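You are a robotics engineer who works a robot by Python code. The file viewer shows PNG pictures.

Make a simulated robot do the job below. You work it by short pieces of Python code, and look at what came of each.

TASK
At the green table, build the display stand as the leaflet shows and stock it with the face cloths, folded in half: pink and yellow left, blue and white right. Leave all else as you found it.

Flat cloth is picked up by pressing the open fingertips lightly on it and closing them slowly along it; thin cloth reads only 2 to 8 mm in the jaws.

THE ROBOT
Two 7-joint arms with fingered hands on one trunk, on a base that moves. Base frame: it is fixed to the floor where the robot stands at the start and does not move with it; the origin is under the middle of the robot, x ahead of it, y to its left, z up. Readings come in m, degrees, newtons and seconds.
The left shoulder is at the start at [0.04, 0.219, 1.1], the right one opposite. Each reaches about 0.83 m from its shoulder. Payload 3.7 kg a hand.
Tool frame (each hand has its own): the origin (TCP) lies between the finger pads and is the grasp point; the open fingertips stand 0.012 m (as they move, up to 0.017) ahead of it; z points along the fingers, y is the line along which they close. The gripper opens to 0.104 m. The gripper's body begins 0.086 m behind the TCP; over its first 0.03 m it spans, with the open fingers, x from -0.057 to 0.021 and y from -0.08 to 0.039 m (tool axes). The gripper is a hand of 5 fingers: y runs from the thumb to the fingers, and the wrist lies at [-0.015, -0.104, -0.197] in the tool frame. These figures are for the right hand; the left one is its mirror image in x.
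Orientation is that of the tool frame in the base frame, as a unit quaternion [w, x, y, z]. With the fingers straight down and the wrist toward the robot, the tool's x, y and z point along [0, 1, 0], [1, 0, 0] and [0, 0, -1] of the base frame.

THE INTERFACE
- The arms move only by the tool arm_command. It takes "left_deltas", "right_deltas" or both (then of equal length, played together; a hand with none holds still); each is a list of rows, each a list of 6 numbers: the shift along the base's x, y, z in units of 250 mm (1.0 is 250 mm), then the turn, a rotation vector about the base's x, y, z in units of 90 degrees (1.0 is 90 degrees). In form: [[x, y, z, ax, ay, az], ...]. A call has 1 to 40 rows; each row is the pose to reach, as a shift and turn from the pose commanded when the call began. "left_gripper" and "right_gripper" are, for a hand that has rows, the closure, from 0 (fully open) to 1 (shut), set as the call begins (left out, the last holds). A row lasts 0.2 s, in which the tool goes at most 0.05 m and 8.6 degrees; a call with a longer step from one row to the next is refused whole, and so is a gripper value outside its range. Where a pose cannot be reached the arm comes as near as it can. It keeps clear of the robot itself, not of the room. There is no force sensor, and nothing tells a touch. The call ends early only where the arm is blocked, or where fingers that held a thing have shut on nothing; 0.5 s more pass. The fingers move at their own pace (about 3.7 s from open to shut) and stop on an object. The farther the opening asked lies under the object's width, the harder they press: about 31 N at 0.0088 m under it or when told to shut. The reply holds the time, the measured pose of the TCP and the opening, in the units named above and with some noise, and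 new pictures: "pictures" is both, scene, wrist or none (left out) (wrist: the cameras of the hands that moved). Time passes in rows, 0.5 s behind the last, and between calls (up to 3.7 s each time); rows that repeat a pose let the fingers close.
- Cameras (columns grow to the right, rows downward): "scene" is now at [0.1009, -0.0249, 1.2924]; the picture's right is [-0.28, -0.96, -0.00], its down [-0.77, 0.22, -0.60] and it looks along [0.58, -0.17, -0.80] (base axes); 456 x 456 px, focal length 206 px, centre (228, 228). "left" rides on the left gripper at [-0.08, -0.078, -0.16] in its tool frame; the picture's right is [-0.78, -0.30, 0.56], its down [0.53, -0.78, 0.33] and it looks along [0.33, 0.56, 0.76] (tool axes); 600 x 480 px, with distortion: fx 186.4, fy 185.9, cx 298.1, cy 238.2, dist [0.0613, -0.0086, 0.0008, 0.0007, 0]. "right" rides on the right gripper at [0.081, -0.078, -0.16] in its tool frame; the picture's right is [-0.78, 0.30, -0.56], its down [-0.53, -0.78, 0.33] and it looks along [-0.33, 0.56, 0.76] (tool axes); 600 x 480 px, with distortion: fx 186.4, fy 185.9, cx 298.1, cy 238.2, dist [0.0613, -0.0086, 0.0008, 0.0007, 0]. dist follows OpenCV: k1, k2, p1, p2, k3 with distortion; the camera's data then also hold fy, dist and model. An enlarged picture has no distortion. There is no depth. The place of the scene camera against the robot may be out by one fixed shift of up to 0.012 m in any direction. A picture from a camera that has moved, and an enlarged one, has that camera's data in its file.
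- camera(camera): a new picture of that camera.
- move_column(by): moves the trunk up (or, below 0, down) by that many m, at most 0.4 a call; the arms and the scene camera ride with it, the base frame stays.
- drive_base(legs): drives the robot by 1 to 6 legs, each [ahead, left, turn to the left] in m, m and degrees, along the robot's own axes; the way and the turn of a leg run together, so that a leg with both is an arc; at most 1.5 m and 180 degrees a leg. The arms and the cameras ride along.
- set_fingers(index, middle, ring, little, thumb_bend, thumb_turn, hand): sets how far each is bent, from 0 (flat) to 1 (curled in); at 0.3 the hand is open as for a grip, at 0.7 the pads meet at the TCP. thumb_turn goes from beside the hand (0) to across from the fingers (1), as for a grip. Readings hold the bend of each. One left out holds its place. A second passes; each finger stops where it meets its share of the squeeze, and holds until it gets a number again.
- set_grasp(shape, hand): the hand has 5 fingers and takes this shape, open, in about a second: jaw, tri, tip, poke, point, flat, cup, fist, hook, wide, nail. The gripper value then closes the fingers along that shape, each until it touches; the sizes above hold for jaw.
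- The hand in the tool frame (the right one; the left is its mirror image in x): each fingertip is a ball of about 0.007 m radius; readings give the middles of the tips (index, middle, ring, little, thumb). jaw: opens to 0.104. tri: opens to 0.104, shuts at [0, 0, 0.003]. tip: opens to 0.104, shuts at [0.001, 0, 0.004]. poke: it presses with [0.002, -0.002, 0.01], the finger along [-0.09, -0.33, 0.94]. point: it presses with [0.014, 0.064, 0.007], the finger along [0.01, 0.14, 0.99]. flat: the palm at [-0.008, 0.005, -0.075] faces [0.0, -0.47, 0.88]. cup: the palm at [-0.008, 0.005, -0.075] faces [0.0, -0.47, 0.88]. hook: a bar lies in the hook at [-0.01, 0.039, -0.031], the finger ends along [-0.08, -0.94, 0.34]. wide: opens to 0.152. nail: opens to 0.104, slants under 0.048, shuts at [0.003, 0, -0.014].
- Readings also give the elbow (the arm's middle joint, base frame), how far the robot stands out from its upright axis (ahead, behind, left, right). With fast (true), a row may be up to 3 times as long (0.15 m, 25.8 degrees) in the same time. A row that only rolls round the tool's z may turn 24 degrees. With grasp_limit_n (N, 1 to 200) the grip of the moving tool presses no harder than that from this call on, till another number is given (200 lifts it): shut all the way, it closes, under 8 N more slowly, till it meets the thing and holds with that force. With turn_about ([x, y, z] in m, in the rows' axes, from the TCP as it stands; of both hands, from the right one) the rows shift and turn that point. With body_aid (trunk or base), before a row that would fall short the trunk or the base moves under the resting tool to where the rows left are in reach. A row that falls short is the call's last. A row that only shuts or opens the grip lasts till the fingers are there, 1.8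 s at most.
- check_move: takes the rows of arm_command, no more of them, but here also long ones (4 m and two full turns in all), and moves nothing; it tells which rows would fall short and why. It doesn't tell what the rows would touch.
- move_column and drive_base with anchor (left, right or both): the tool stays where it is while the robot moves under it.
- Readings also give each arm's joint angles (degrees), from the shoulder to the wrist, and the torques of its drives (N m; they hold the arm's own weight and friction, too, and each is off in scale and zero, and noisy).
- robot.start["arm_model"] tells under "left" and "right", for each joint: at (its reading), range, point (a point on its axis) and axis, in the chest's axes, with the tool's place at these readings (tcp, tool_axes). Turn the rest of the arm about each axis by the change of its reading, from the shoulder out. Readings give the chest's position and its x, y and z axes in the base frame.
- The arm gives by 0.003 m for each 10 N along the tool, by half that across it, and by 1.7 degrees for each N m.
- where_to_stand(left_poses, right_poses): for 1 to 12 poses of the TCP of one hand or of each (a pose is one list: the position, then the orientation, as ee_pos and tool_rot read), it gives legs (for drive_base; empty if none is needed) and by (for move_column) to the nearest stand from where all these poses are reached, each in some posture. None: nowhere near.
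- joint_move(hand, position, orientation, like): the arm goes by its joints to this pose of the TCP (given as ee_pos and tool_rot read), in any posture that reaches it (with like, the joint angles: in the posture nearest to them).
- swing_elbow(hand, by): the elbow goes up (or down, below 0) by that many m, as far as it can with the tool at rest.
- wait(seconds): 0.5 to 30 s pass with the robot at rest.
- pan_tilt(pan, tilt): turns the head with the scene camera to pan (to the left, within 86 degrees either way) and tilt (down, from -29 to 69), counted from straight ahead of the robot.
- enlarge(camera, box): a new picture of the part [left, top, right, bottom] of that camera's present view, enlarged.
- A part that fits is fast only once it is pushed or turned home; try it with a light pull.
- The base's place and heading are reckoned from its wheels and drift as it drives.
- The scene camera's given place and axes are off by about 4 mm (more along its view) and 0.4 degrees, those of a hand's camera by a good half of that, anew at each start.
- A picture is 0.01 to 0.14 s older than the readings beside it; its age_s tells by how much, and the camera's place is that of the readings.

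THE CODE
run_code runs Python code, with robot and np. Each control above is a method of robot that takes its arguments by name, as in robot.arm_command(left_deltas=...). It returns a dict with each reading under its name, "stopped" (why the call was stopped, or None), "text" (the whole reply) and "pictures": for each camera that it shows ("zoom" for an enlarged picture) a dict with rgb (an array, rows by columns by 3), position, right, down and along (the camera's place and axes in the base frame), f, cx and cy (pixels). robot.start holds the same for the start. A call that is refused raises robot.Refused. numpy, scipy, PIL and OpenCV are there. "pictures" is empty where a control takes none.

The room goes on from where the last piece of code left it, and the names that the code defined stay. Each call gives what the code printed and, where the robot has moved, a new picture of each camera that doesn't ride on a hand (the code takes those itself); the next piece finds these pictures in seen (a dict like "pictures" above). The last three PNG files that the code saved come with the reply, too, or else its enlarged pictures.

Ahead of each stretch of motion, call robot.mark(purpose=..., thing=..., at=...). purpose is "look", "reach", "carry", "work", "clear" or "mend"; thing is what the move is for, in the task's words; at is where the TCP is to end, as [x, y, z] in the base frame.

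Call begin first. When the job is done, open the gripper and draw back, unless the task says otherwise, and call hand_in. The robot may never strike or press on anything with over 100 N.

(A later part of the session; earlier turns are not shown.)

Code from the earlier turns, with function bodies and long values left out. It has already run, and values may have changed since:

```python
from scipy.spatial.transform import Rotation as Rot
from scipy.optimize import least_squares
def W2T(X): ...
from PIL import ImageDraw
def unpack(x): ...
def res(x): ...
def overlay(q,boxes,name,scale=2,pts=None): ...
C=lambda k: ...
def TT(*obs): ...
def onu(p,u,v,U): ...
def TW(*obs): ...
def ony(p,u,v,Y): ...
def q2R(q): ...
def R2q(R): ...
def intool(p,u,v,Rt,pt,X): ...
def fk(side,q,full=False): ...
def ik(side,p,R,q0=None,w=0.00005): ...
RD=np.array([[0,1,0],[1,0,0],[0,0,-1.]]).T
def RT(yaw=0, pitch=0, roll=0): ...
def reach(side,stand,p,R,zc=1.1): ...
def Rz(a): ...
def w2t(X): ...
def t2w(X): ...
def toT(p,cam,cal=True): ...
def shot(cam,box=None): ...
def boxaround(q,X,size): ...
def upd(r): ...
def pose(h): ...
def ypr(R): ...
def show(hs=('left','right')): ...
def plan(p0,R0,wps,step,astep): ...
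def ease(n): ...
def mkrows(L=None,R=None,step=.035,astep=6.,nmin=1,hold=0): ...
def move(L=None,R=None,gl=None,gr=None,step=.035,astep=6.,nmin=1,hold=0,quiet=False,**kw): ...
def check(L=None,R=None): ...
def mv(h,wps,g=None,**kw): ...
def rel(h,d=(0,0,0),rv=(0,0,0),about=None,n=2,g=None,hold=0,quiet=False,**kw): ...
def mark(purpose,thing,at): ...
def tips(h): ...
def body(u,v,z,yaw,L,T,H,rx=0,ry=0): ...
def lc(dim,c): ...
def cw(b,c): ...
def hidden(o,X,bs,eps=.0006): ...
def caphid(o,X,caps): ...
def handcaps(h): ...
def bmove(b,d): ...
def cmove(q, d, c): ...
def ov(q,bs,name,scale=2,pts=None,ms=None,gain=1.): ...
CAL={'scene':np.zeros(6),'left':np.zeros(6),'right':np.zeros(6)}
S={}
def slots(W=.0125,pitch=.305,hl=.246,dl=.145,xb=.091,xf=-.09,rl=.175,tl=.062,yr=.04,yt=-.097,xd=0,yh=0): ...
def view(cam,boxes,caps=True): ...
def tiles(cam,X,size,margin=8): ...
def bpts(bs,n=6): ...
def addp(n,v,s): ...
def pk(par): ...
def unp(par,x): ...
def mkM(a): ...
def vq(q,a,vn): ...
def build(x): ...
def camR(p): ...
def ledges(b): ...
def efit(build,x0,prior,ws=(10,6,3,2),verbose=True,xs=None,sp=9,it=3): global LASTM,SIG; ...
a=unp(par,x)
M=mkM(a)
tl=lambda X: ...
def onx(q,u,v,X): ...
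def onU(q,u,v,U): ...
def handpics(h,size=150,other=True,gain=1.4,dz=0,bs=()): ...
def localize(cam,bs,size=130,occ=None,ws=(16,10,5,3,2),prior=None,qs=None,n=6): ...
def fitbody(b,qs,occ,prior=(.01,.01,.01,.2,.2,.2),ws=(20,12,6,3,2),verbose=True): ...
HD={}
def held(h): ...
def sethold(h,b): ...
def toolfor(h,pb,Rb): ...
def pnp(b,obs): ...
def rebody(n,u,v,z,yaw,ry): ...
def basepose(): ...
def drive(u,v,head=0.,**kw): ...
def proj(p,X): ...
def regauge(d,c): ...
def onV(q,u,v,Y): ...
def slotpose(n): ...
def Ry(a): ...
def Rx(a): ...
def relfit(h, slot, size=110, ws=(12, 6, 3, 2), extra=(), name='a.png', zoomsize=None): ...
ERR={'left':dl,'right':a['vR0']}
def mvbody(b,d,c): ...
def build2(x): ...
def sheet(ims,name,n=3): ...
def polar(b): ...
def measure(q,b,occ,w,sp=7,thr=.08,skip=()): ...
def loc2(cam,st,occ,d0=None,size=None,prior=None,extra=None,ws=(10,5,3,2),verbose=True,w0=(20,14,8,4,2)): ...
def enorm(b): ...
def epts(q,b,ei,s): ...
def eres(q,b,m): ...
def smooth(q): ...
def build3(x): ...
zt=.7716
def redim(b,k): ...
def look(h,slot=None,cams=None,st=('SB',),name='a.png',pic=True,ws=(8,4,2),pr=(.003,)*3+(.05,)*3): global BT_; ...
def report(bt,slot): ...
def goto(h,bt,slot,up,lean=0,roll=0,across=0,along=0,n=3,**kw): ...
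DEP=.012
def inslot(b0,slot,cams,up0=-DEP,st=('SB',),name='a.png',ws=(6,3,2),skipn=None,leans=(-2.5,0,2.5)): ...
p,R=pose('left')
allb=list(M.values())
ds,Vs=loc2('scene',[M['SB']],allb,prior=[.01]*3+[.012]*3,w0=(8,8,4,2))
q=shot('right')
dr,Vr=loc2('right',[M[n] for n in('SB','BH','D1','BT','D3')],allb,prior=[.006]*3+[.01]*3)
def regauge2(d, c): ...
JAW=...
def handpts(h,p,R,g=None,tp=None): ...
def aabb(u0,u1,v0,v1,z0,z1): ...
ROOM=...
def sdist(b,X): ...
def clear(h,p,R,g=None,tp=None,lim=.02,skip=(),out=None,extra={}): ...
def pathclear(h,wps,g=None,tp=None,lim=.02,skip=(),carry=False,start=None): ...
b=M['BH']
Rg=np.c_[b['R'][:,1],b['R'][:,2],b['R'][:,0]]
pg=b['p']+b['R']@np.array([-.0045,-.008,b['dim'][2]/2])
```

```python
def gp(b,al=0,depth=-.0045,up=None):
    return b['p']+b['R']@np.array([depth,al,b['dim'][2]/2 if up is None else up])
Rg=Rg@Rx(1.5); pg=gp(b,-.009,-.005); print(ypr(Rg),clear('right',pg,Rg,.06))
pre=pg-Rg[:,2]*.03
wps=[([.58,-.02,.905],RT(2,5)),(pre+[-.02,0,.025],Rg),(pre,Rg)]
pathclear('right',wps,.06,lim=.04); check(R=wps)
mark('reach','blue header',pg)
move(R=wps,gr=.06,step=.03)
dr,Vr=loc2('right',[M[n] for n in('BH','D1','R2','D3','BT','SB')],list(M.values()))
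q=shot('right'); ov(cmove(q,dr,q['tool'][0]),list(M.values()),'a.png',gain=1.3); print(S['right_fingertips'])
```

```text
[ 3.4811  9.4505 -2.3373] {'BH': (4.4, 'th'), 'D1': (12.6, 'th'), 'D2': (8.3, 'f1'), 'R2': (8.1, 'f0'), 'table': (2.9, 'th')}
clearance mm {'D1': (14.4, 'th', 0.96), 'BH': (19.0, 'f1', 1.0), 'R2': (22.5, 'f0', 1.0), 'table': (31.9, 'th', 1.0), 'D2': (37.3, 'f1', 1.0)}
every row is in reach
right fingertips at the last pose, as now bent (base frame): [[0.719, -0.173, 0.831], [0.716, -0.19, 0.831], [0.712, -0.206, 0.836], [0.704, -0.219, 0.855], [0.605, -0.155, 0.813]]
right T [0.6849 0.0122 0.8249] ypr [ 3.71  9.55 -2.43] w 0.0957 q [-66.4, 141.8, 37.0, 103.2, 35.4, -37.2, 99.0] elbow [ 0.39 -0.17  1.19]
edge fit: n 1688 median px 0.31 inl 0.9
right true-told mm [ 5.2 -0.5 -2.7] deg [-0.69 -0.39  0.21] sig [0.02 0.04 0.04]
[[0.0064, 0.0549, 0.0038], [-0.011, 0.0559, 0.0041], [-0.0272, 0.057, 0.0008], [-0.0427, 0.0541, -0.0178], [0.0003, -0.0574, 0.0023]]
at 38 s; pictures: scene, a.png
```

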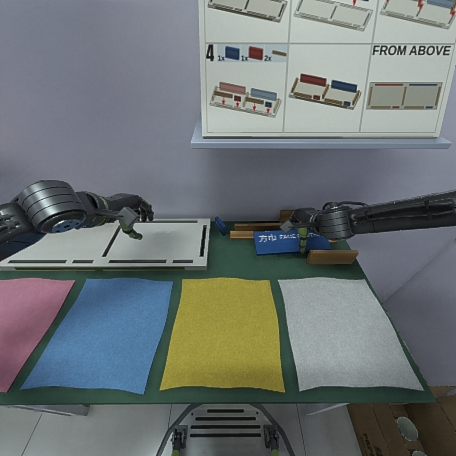

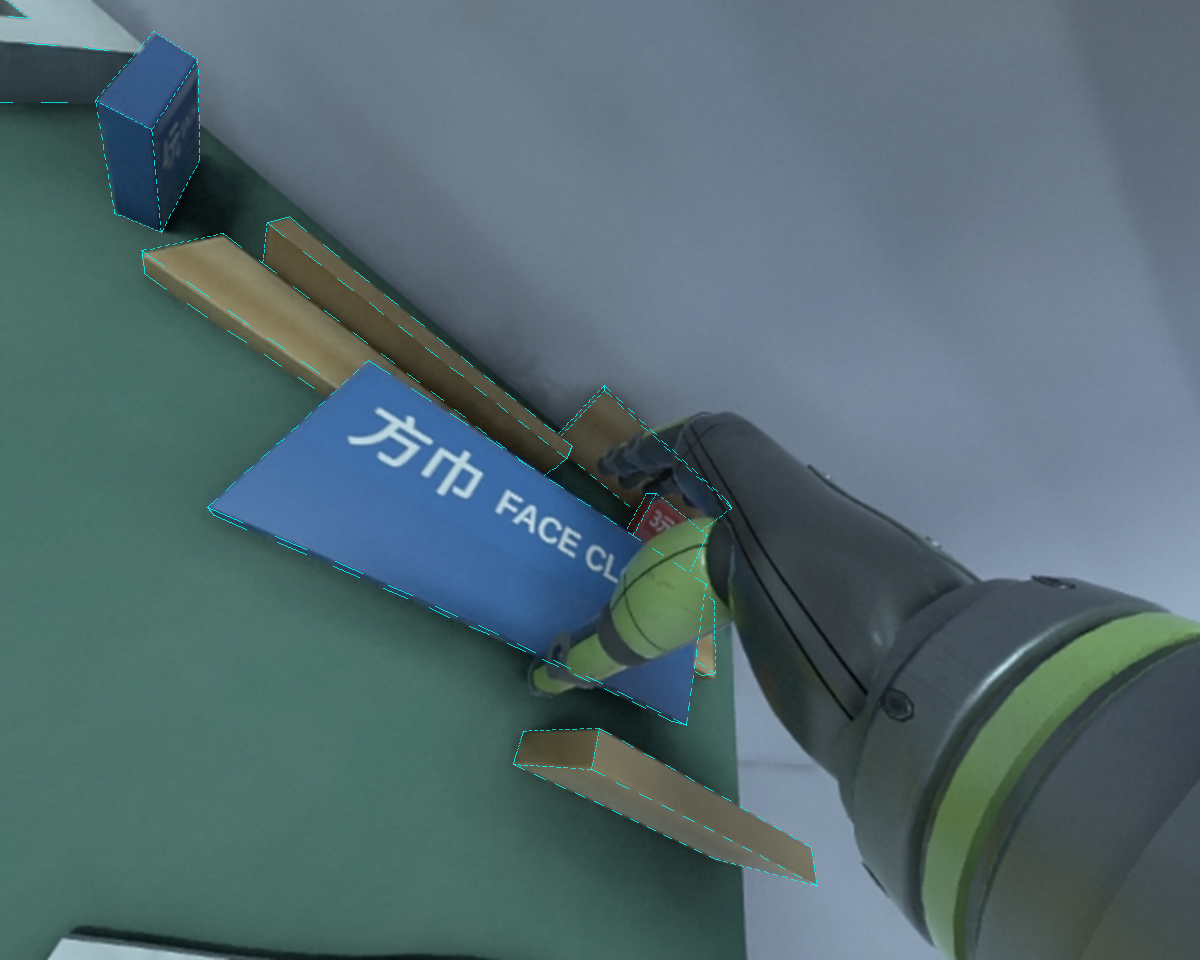

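```python
Rh=RD@Rot.from_euler('ZYX',[20.74,11.16,6.15],degrees=True).as_matrix(); ph=np.array([.0039,.0127,.0649])
print('left tips vs header plane',(np.array([[-0.005,0.0358,0.0042],[0.0117,0.0292,0.004],[0.0281,0.024,0.0001],[-0.0084,0.0158,-0.0108]])-ph)@Rh[:,0])
def tipov(h,name,size=150):
    q=shot(h); z=shot(h,boxaround(q,tips(h),size)); I=ov(z,[],None,2,gain=1.7); d=ImageDraw.Draw(I)
    for zz,col in((z,(255,0,255)),(z['raw'],(255,255,0))):
        for X in tips(h):
            o=np.array(zz['position']); v=(X-o)/np.linalg.norm(X-o); e1=np.cross(v,[0,0,1]); e1/=np.linalg.norm(e1); e2=np.cross(v,e1); t=np.linspace(0,2*np.pi,30)[:,None]
            d.line([tuple(x) for x in proj(zz,X+.007*(np.cos(t)*e1+np.sin(t)*e2))*2],fill=col)
    I.save(name)
tipov('right','a.png',170); tipov('left','b.png',150)
for al in(35,45,55):
  for c in([.52,.30,.88],[.50,.36,.90]):
    Rb=Ry(90-al); Rr=np.c_[Rb[:,1],Rb[:,2],Rb[:,0]]; print(al,c,end=' '); check(R=[([.6,.1,.87],RT(0,20)),(c,Rr)])
```

```text
left tips vs header plane [ 0.0064  0.0061  0.0062 -0.0161]
35 [0.52, 0.3, 0.88] right hand would fall short: row 5, 6, 7, 8, 9, 10, 11 (row 5: joint 1, 2 at its end (1 is at the shoulder); short by 0.021 m and 2.0 degrees; another posture of the arm reaches the last pose; with body_aid the robot looks for a place from which the rows are in reach)
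right fingertips at the last pose, as now bent (base frame): [[0.627, 0.147, 0.908], [0.624, 0.131, 0.909], [0.617, 0.116, 0.912], [0.602, 0.104, 0.926], [0.536, 0.167, 0.846]]
35 [0.5, 0.36, 0.9] right hand would fall short: row 5, 6, 7, 8, 9, 10, 11, 12, 13 (row 5: joint 1, 2 at its end (1 is at the shoulder); short by 0.018 m and 1.0 degrees; another posture of the arm reaches the last pose; with body_aid the robot looks for a place from which the rows are in reach)
right fingertips at the last pose, as now bent (base frame): [[0.624, 0.211, 0.928], [0.621, 0.194, 0.929], [0.614, 0.179, 0.932], [0.599, 0.167, 0.946], [0.533, 0.23, 0.866]]
45 [0.52, 0.3, 0.88] right hand would fall short: row 5, 6, 7, 8, 9, 10, 11 (row 5: joint 1, 2 at its end (1 is at the shoulder); short by 0.022 m and 2.0 degrees; another posture of the arm reaches the last pose; with body_aid the robot looks for a place from which the rows are in reach)
right fingertips at the last pose, as now bent (base frame): [[0.622, 0.149, 0.916], [0.618, 0.132, 0.917], [0.611, 0.118, 0.92], [0.594, 0.106, 0.932], [0.543, 0.165, 0.838]]
45 [0.5, 0.36, 0.9] right hand would fall short: row 5, 6, 7, 8, 9, 10, 11, 12, 13 (row 5: joint 1, 2 at its end (1 is at the shoulder); short by 0.018 m and 2.0 degrees; another posture of the arm reaches the last pose; with body_aid the robot looks for a place from which the rows are in reach)
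right fingertips at the last pose, as now bent (base frame): [[0.619, 0.212, 0.936], [0.615, 0.196, 0.937], [0.608, 0.181, 0.94], [0.591, 0.169, 0.952], [0.54, 0.229, 0.858]]
55 [0.52, 0.3, 0.88] right hand would fall short: row 5, 6, 7, 8, 9, 10, 11 (row 5: joint 1, 2 at its end (1 is at the shoulder); short by 0.023 m and 3.0 degrees; another posture of the arm reaches the last pose; with body_aid the robot looks for a place from which the rows are in reach)
right fingertips at the last pose, as now bent (base frame): [[0.615, 0.151, 0.923], [0.611, 0.134, 0.924], [0.604, 0.12, 0.926], [0.585, 0.109, 0.935], [0.55, 0.163, 0.832]]
55 [0.5, 0.36, 0.9] right hand would fall short: row 5, 6, 7, 8, 9, 10, 11, 12, 13 (row 5: joint 1, 2 at its end (1 is at the shoulder); short by 0.019 m and 2.0 degrees; another posture of the arm reaches the last pose; with body_aid the robot looks for a place from which the rows are in reach)
right fingertips at the last pose, as now bent (base frame): [[0.612, 0.214, 0.943], [0.608, 0.198, 0.944], [0.601, 0.183, 0.946], [0.582, 0.172, 0.955], [0.547, 0.226, 0.852]]
at 38 s; pictures: scene, a.png, b.png
```

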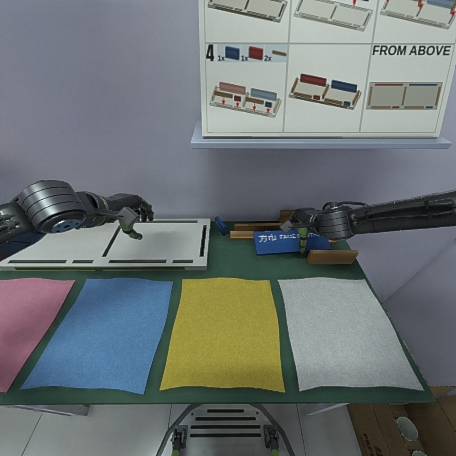

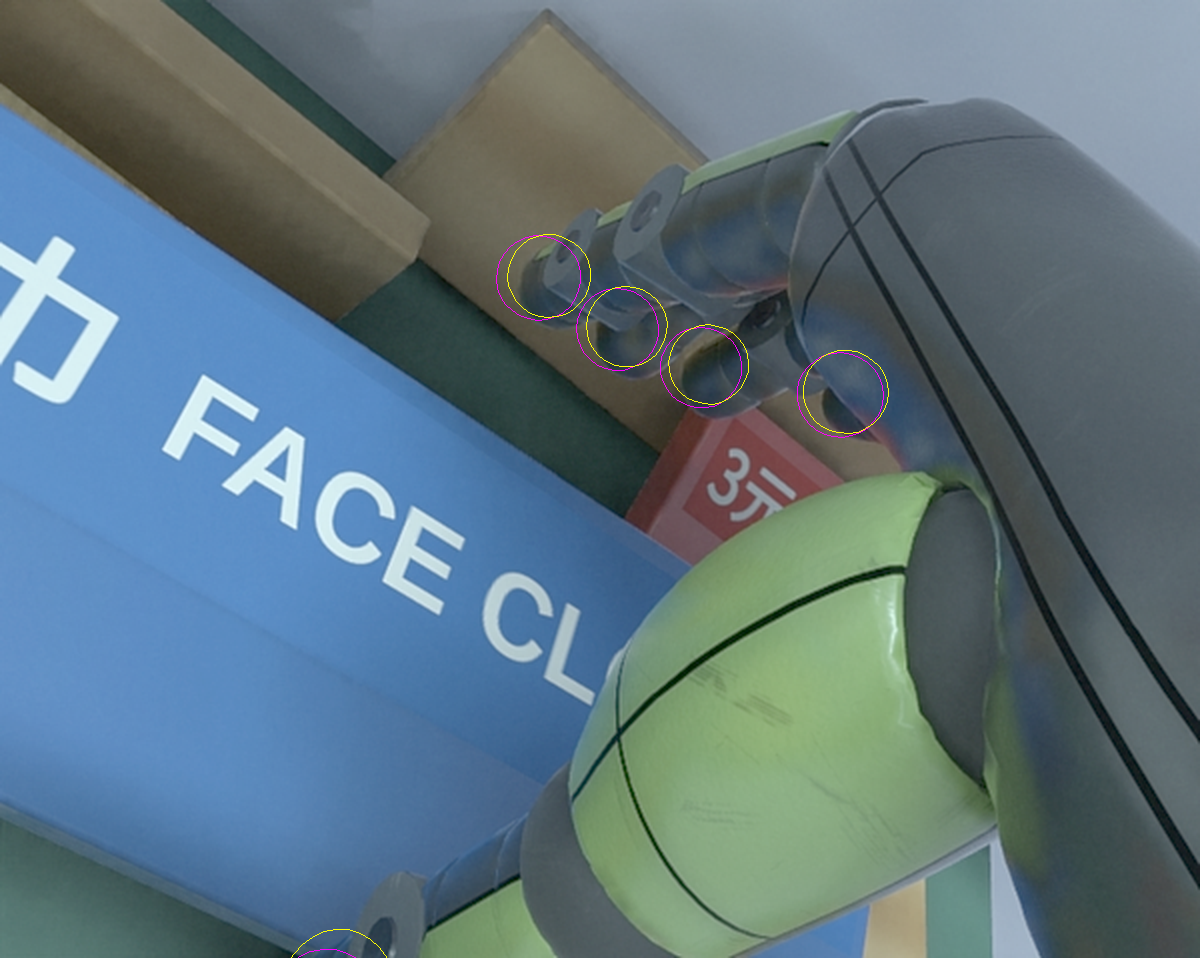

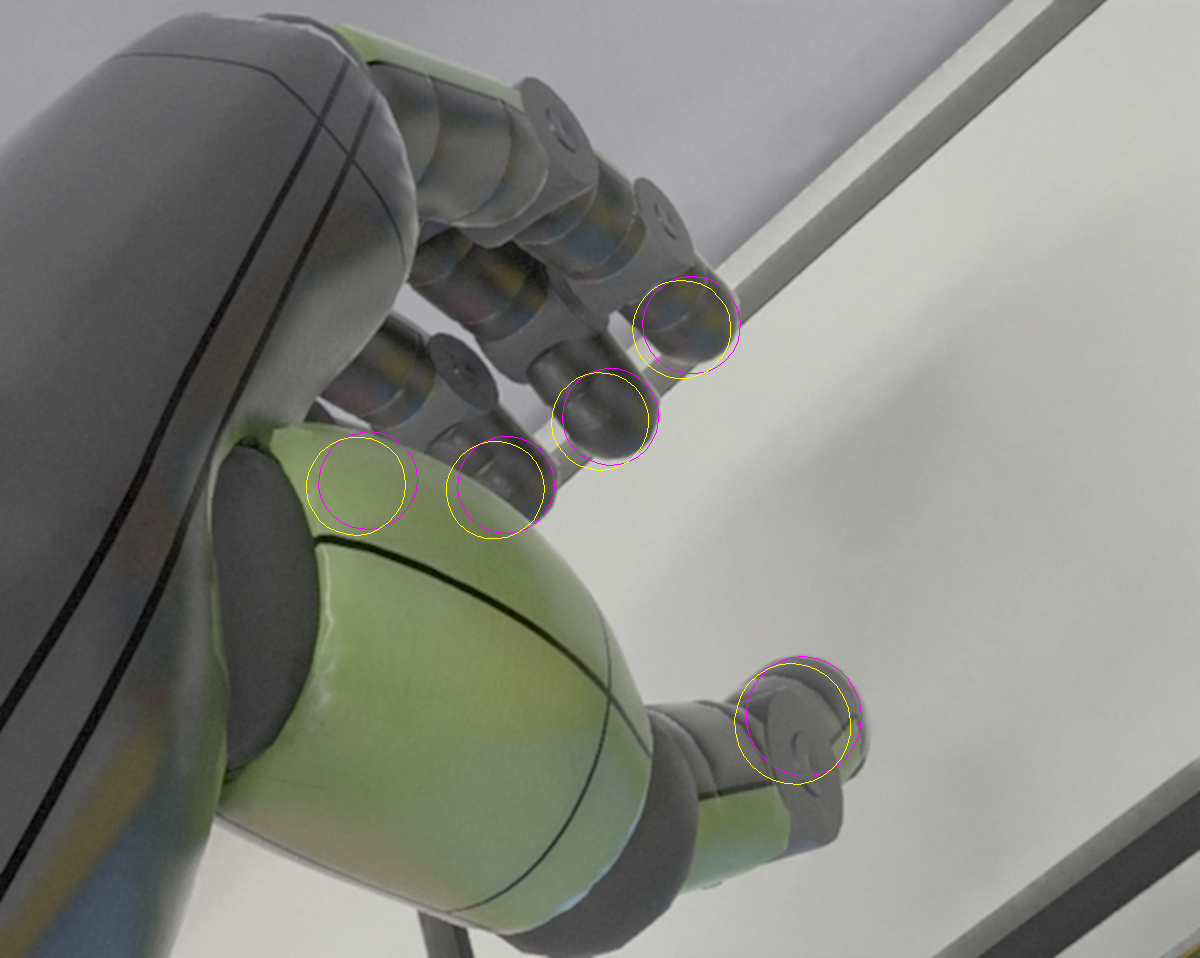

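```python
q=shot('right'); zt1=shot('right',boxaround(q,tips('right')[4:],100)); zt2=shot('right',boxaround(q,tips('right')[:3],100))
ov(zt1,[],'a.png',gain=1.8,pts=tips('right')); ov(zt2,[],'b.png',gain=1.8,pts=tips('right'))
loc2('scene',[M['SB'],M['BH'],M['D1']],list(M.values()))
q=shot('scene'); zt3=shot('scene',boxaround(q,tips('right'),76)); zt3=cmove(zt3,ERR['scene'],np.array(zt3['position']))
tt=pose('right')[0]+ERR['right'][:3]+Rot.from_rotvec(ERR['right'][3:]).apply(tips('right')-pose('right')[0]); ov(zt3,[],'c.png',3,gain=1.8,pts=tt)
```

```text
edge fit: n 1094 median px 0.11 inl 0.99
scene true-told mm [-0.4 -1.6 -0.8] deg [-0.15 -0.13 -0.03] sig [0.33 0.48 0.36]
at 38 s; pictures: a.png, b.png, c.png
```

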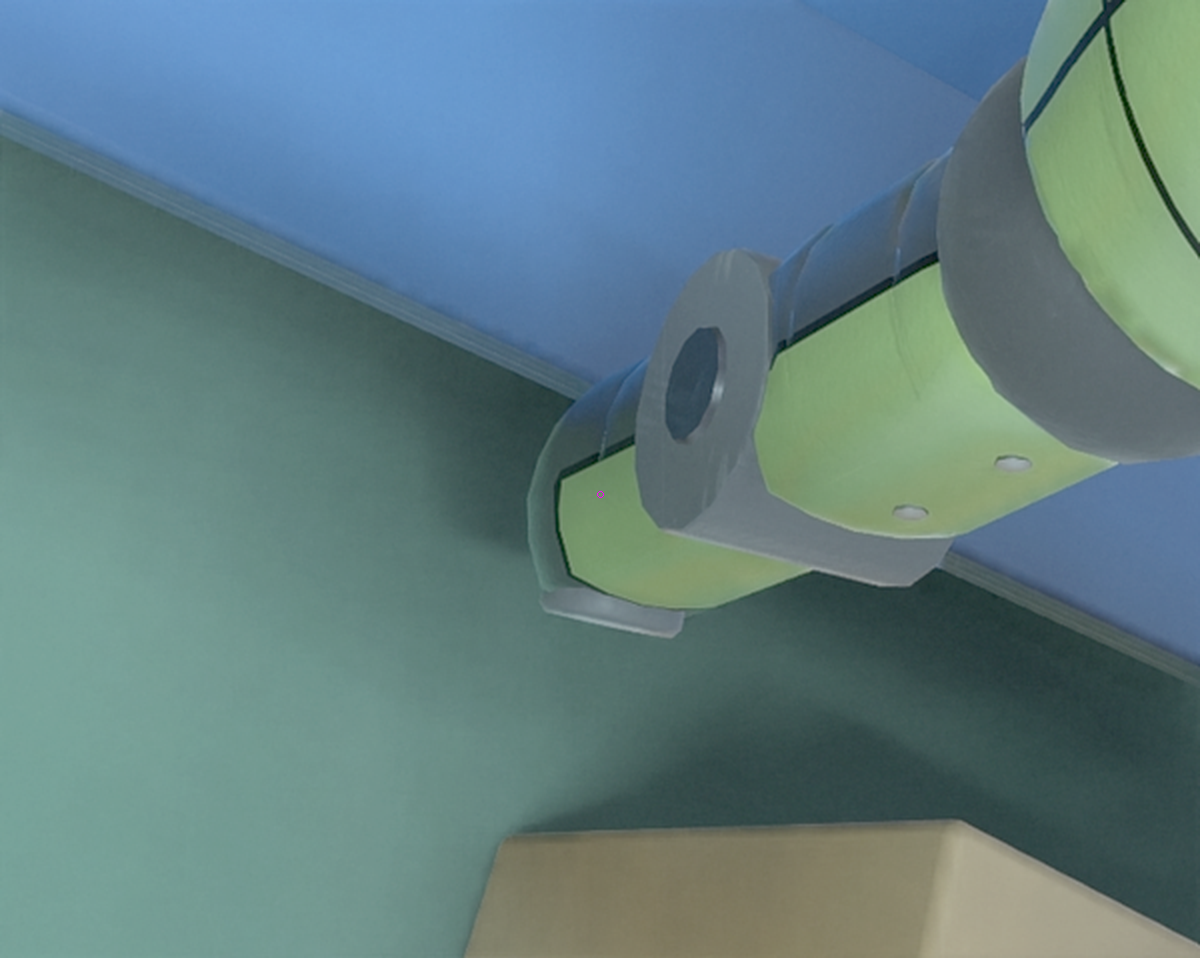

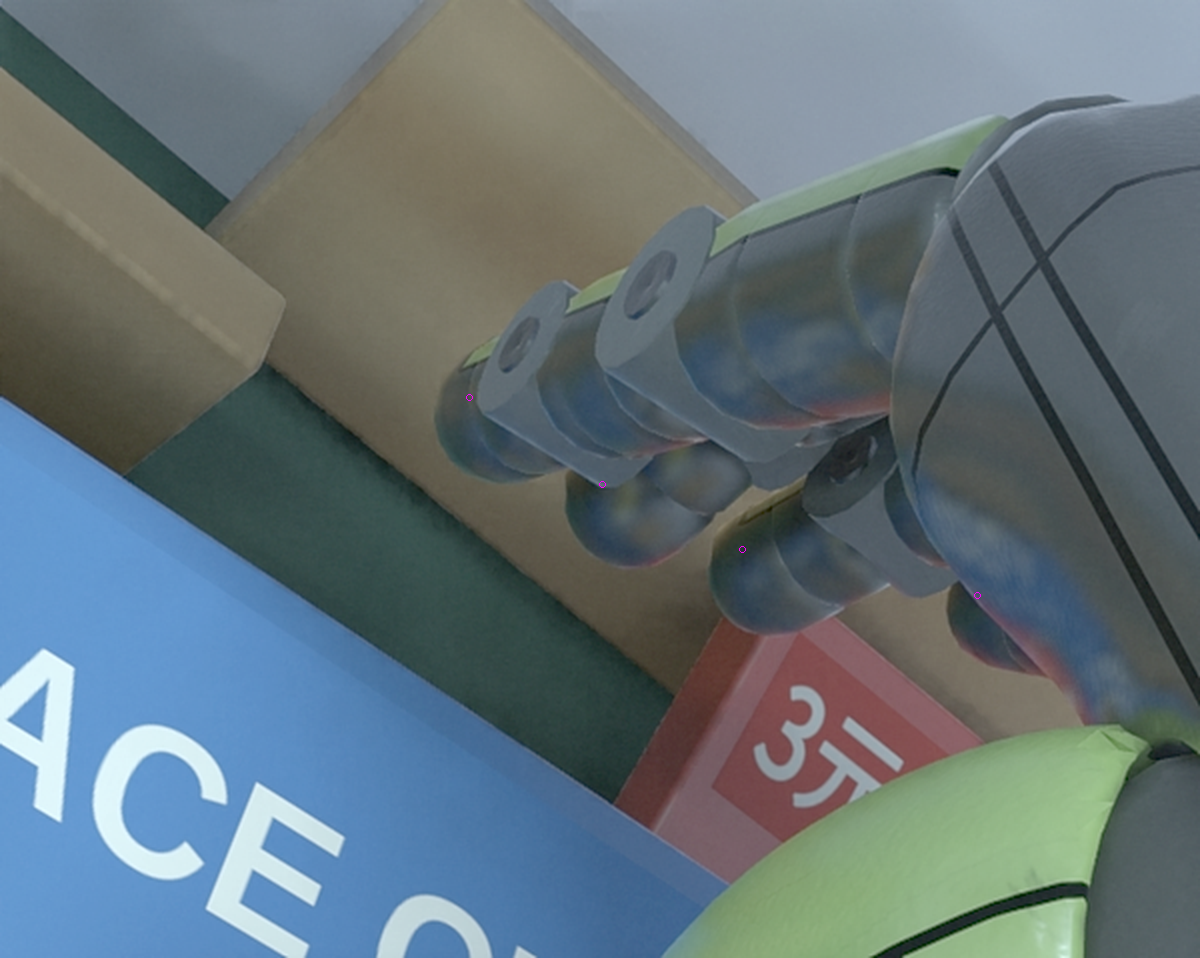

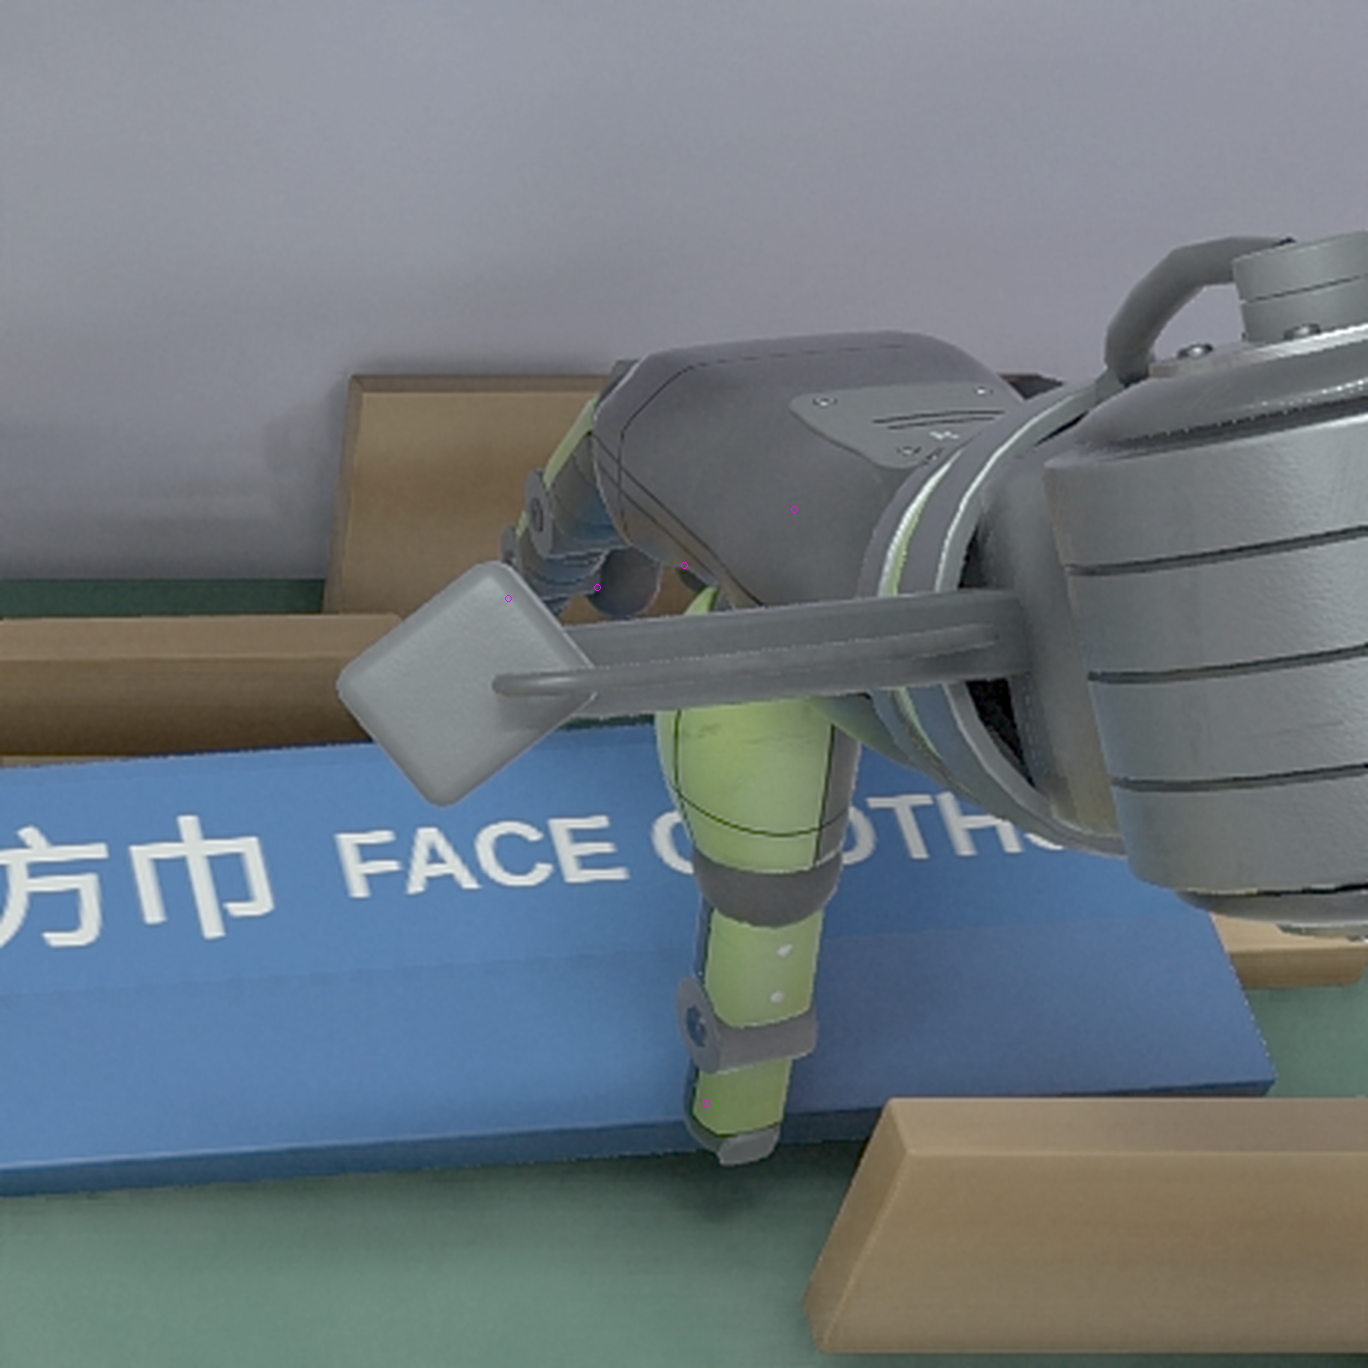

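```python
c,R=pose('right'); e=ERR['right']; Rt=Rot.from_rotvec(e[3:]).as_matrix()@R
z1_,z2_=cmove(zt1,e,c),cmove(zt2,e,c)
def f(o):
    X=tt+Rt@o
    return np.r_[(proj(z2_,X[:3])-np.array([(500,415),(632,502),(772,570)])/2).ravel()/2,(proj(z1_,X[4])[0]-np.array([622,505])/2)/3,(proj(zt3,X[[1,4]])-np.array([(624,584),(733,1103)])/3).ravel()/1.2]
s=least_squares(f,np.zeros(3)); print('tip offset in tool',s.x*1e3,s.fun.round(1))
Rc=Rt.T@camR(z2_); print('in cam axes',Rc.T@s.x*1e3,'CAL',CAL['right'][:3]*1e3)
CAL['right'][:3]-=Rc.T@s.x; ERR['right'][:3]+=Rt@s.x
CAL['left'][2]-=.005; ERR['left'][:3]+=.005*np.array(shot('left')['along'])
print(CAL,ERR)
```

```text
tip offset in tool [-3.6093 -0.0229 -0.1367] [-0.4  0.6 -0.5  0.3 -0.7 -0.8  3.7  1.3 -2.2  0.5 -1.5 -0.3]
in cam axes [2.8688 1.8899 1.1157] CAL [-0.2244  0.0245  4.0466]
{'scene': array([0., 0., 0., 0., 0., 0.]), 'left': array([-0.002 ,  0.0001, -0.0065, -0.002 ,  0.0028, -0.0012]), 'right': array([-0.0031, -0.0019,  0.0029,  0.0023,  0.0093,  0.0024])} {'left': array([ 0.0024,  0.0062, -0.004 , -0.0015,  0.0006,  0.0003]), 'right': array([ 0.0054, -0.0041, -0.0024, -0.012 , -0.0068,  0.0036]), 'scene': array([-0.0004, -0.0016, -0.0008, -0.0026, -0.0022, -0.0005])}
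at 38 s; pictures: none, as the robot has not moved
```

```python
def told(h,p,R):
    e=ERR[h]; return np.array(p)-e[:3],Rot.from_rotvec(e[3:]).as_matrix().T@R
def true(h):
    p,R=pose(h); e=ERR[h]; return p+e[:3],Rot.from_rotvec(e[3:]).as_matrix()@R
pt,Rt=told('right',pg,Rg); p,R=pose('right')
wps=[(pt-Rg[:,2]*.018,Rt),(pt,Rt)]; check(R=wps); pathclear('right',wps,tp=S['right_fingertips'])
move(R=wps,step=.01)
dr,Vr=loc2('right',[M[n] for n in('BH','D1','R2','D3','BT','SB')],list(M.values()))
p,R=true('right'); print((p+np.array(S['right_fingertips'])@R.T-b['p'])@b['R'], clear('right',p,R,tp=S['right_fingertips']))
handpics('right',200,other=False);
```

```text
right hand would fall short: row 2 (row 2: joint 1, 2 at its end (1 is at the shoulder); short by 0.006 m and 0.0 degrees; another posture of the arm reaches the last pose; with body_aid the robot looks for a place from which the rows are in reach)
right fingertips at the last pose, as now bent (base frame): [[0.717, -0.171, 0.802], [0.714, -0.188, 0.802], [0.71, -0.203, 0.807], [0.703, -0.217, 0.825], [0.608, -0.152, 0.786]]
clearance mm {'BH': (3.7, 'f0', 0.76), 'D1': (12.1, 'th', 0.0), 'R2': (8.5, 'f0', 0.98), 'table': (3.6, 'th', 1.0), 'D2': (8.1, 'f1', 1.0)}
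right T [0.6831 0.0142 0.8024] ypr [ 2.91  9.02 -1.77] w 0.0957 q [-66.3, 146.6, 31.0, 101.9, 30.2, -34.6, 109.7] elbow [ 0.4  -0.15  1.19]
edge fit: n 1597 median px 0.31 inl 0.8
right true-told mm [ 5.7 -4.1 -2.6] deg [-0.64 -0.48  0.28] sig [0.02 0.04 0.04]
[[-0.0052 -0.0036  0.097 ]
 [-0.0049 -0.021   0.0979]
 [-0.0082 -0.0372  0.0991]
 [-0.0269 -0.0526  0.0966]
 [-0.0096 -0.0093 -0.0152]] {'BH': (3.8, 'f0'), 'D1': (12.3, 'th'), 'D2': (13.8, 'f1'), 'R2': (9.7, 'f0'), 'table': (8.5, 'th')}
at 40 s; pictures: scene, a.png, c.png
```

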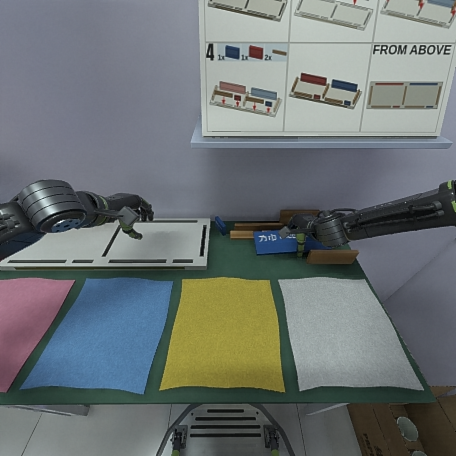

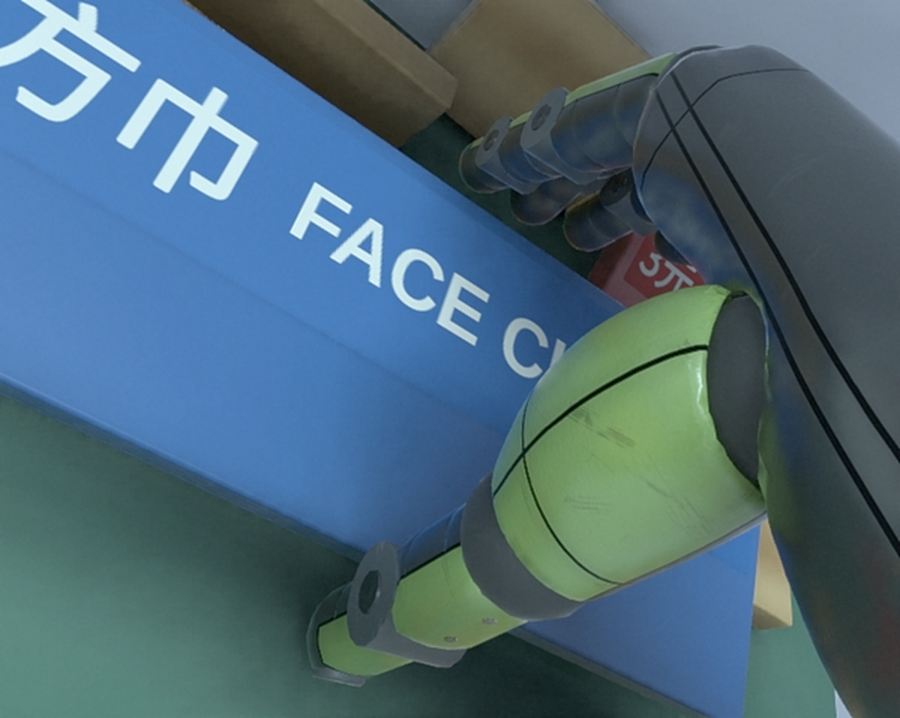

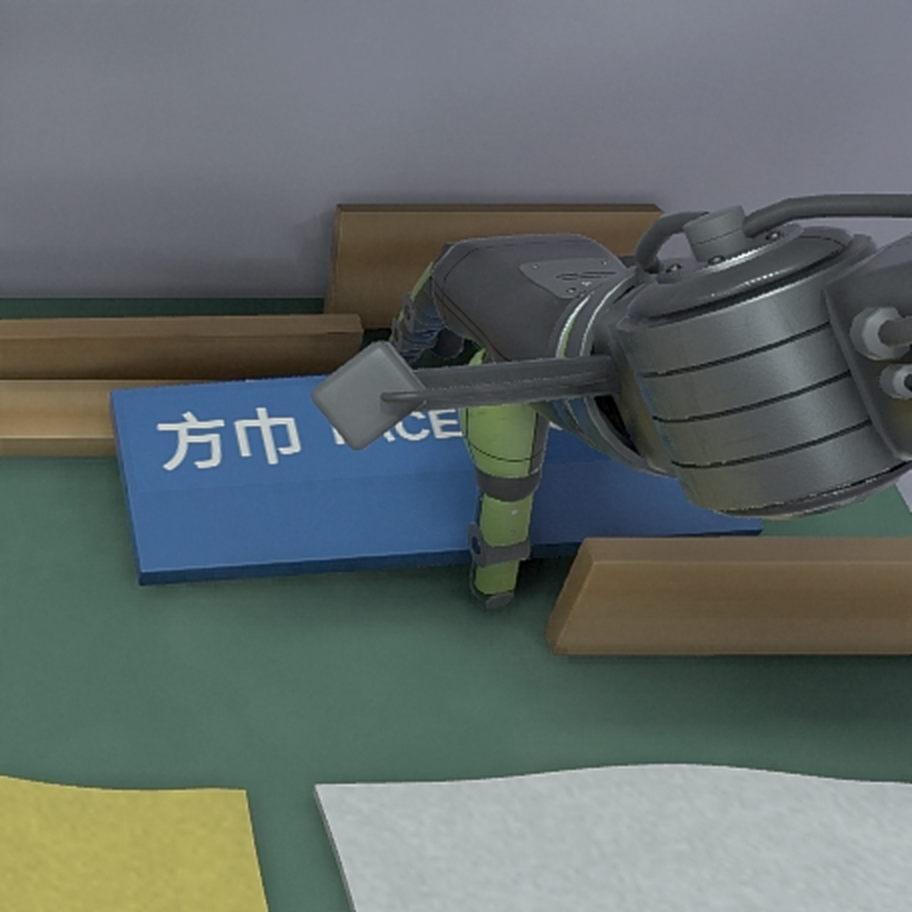

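```python
r=upd(robot.move_column(by=-.04,anchor='right')); show(['right'])
dr,Vr=loc2('right',[M[n] for n in('BH','D1','R2','D3','BT','SB')],list(M.values()))
p,R=true('right'); tp=(p+np.array(S['right_fingertips'])@R.T-b['p'])@b['R']; print(tp)
d=pg+b['R'][:,0]*.0005+b['R'][:,2]*.001-p; rv=np.degrees(Rot.from_matrix(Rg@R.T).as_rotvec()); print(d,rv)
rel('right',d,rv,n=2)
dr,Vr=loc2('right',[M[n] for n in('BH','D1','R2','D3','BT','SB')],list(M.values()))
p,R=true('right'); tp=(p+np.array(S['right_fingertips'])@R.T-b['p'])@b['R']; print(tp,clear('right',p,R,tp=S['right_fingertips']))
handpics('right',200,other=False);
```

```text
right T [0.6832 0.0141 0.8022] ypr [ 3.02  8.87 -1.96] w 0.0957 q [-59.4, 146.7, 29.5, 104.2, 37.9, -33.2, 104.6] elbow [ 0.39 -0.15  1.18]
edge fit: n 1448 median px 0.28 inl 0.82
right true-told mm [ 5.5 -4.1 -2. ] deg [-0.57 -0.48  0.23] sig [0.02 0.04 0.05]
[[-0.0055 -0.0036  0.097 ]
 [-0.0052 -0.021   0.098 ]
 [-0.0085 -0.0372  0.0991]
 [-0.0273 -0.0526  0.0967]
 [-0.0102 -0.0094 -0.0152]]
[ 0.0028  0.0007 -0.006 ] [ 0.2288 -0.1239  0.1812]
right T [0.6857 0.0143 0.7967] ypr [ 2.97  8.89 -1.38] w 0.0957 q [-62.2, 144.5, 33.0, 103.2, 38.3, -34.4, 101.4] elbow [ 0.39 -0.16  1.17]
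edge fit: n 1481 median px 0.29 inl 0.82
right true-told mm [ 5.2 -4.3 -2.6] deg [-0.59 -0.4   0.23] sig [0.02 0.03 0.05]
[[ 0.0009 -0.0034  0.098 ]
 [ 0.0013 -0.0208  0.0989]
 [-0.0018 -0.0371  0.1001]
 [-0.0204 -0.0526  0.0977]
 [-0.0039 -0.0092 -0.0142]] {'BH': (4.6, 'f0'), 'D1': (11.8, 'th'), 'D2': (7.8, 'f1'), 'R2': (8.8, 'f0'), 'table': (3.0, 'th')}
at 42 s; pictures: scene, a.png, c.png
```

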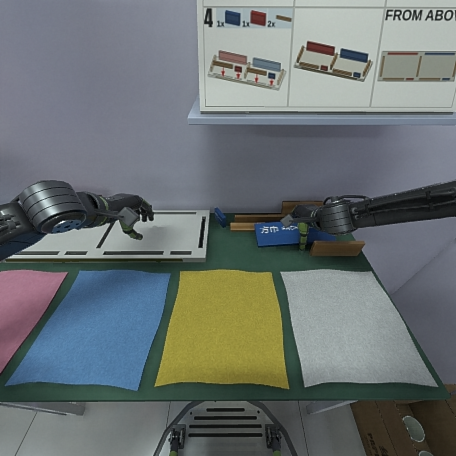

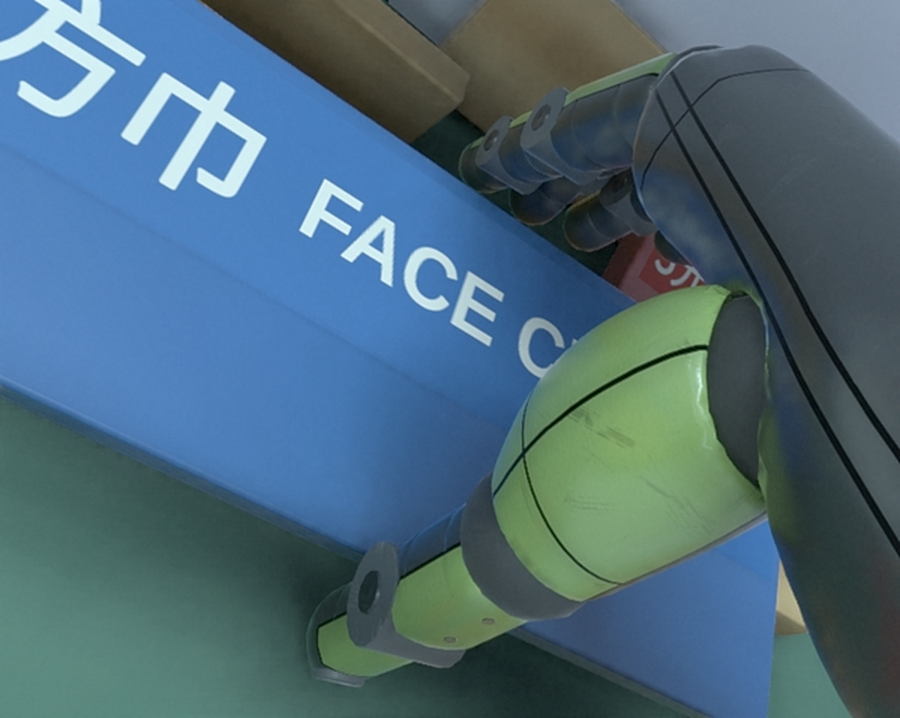

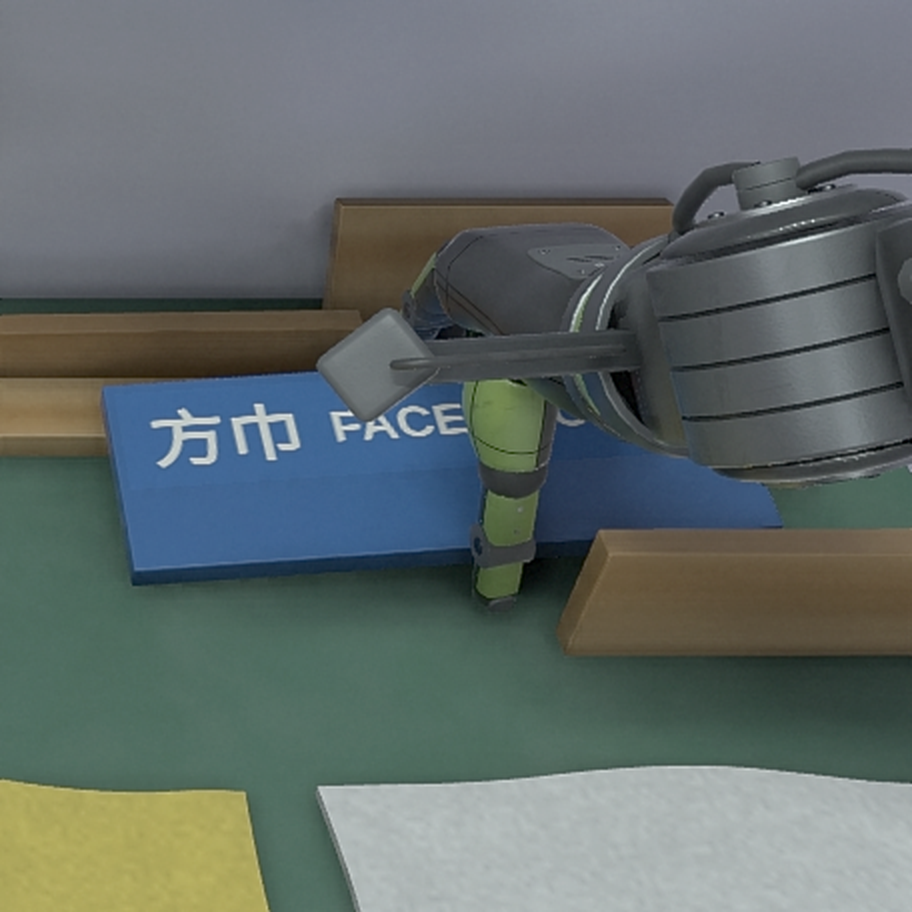

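```python
rel('right',[0,0,-.0016],n=1,g=.32,hold=4,grasp_limit_n=22); print(S['right_bend'],np.array(S['right_fingertips']))
M.pop('BH'); c,R=pose('right'); e=ERR['right']; Rd=Rot.from_rotvec(e[3:]).as_matrix(); sethold('right',dict(b,p=c+Rd.T@(b['p']-c-e[:3]),R=Rd.T@b['R']))
bt=look('right',st=('D1','R2','D3','BT','SB'))
p,R=true('right'); print((p+np.array(S['right_fingertips'])@R.T-bt['p'])@bt['R'], np.degrees(Rot.from_matrix(bt['R']@b['R'].T).as_rotvec()))
```

```text
right T [0.6844 0.0157 0.7963] ypr [ 3.21  8.38 -1.29] w 0.0818 q [-62.0, 145.1, 32.5, 102.9, 39.6, -33.7, 100.7] elbow [ 0.39 -0.16  1.17]
[0.4, 0.4, 0.4, 0.43, 0.39, 0.99] [[ 0.0057  0.0458  0.0037]
 [-0.0111  0.0464  0.0038]
 [-0.0287  0.0458 -0.0011]
 [-0.0418  0.0446 -0.014 ]
 [ 0.0003 -0.0476  0.0029]]
hand err [ 5.3 -3.7 -2.2] [-0.68 -0.48  0.2 ]
part fit n 608 med 0.15 inl 0.95 sig [0.1  0.06 0.16]
in hand [  8.9 -41.9   5.2] [-11.56  88.46 -11.07]
[[ 0.0008 -0.0024  0.0878]
 [ 0.001  -0.0192  0.0885]
 [-0.0038 -0.0369  0.0882]
 [-0.0167 -0.05    0.0874]
 [-0.0024 -0.0086 -0.0055]] [ 0.081   0.6085 -0.4485]
at 43 s; pictures: scene, a.png
```

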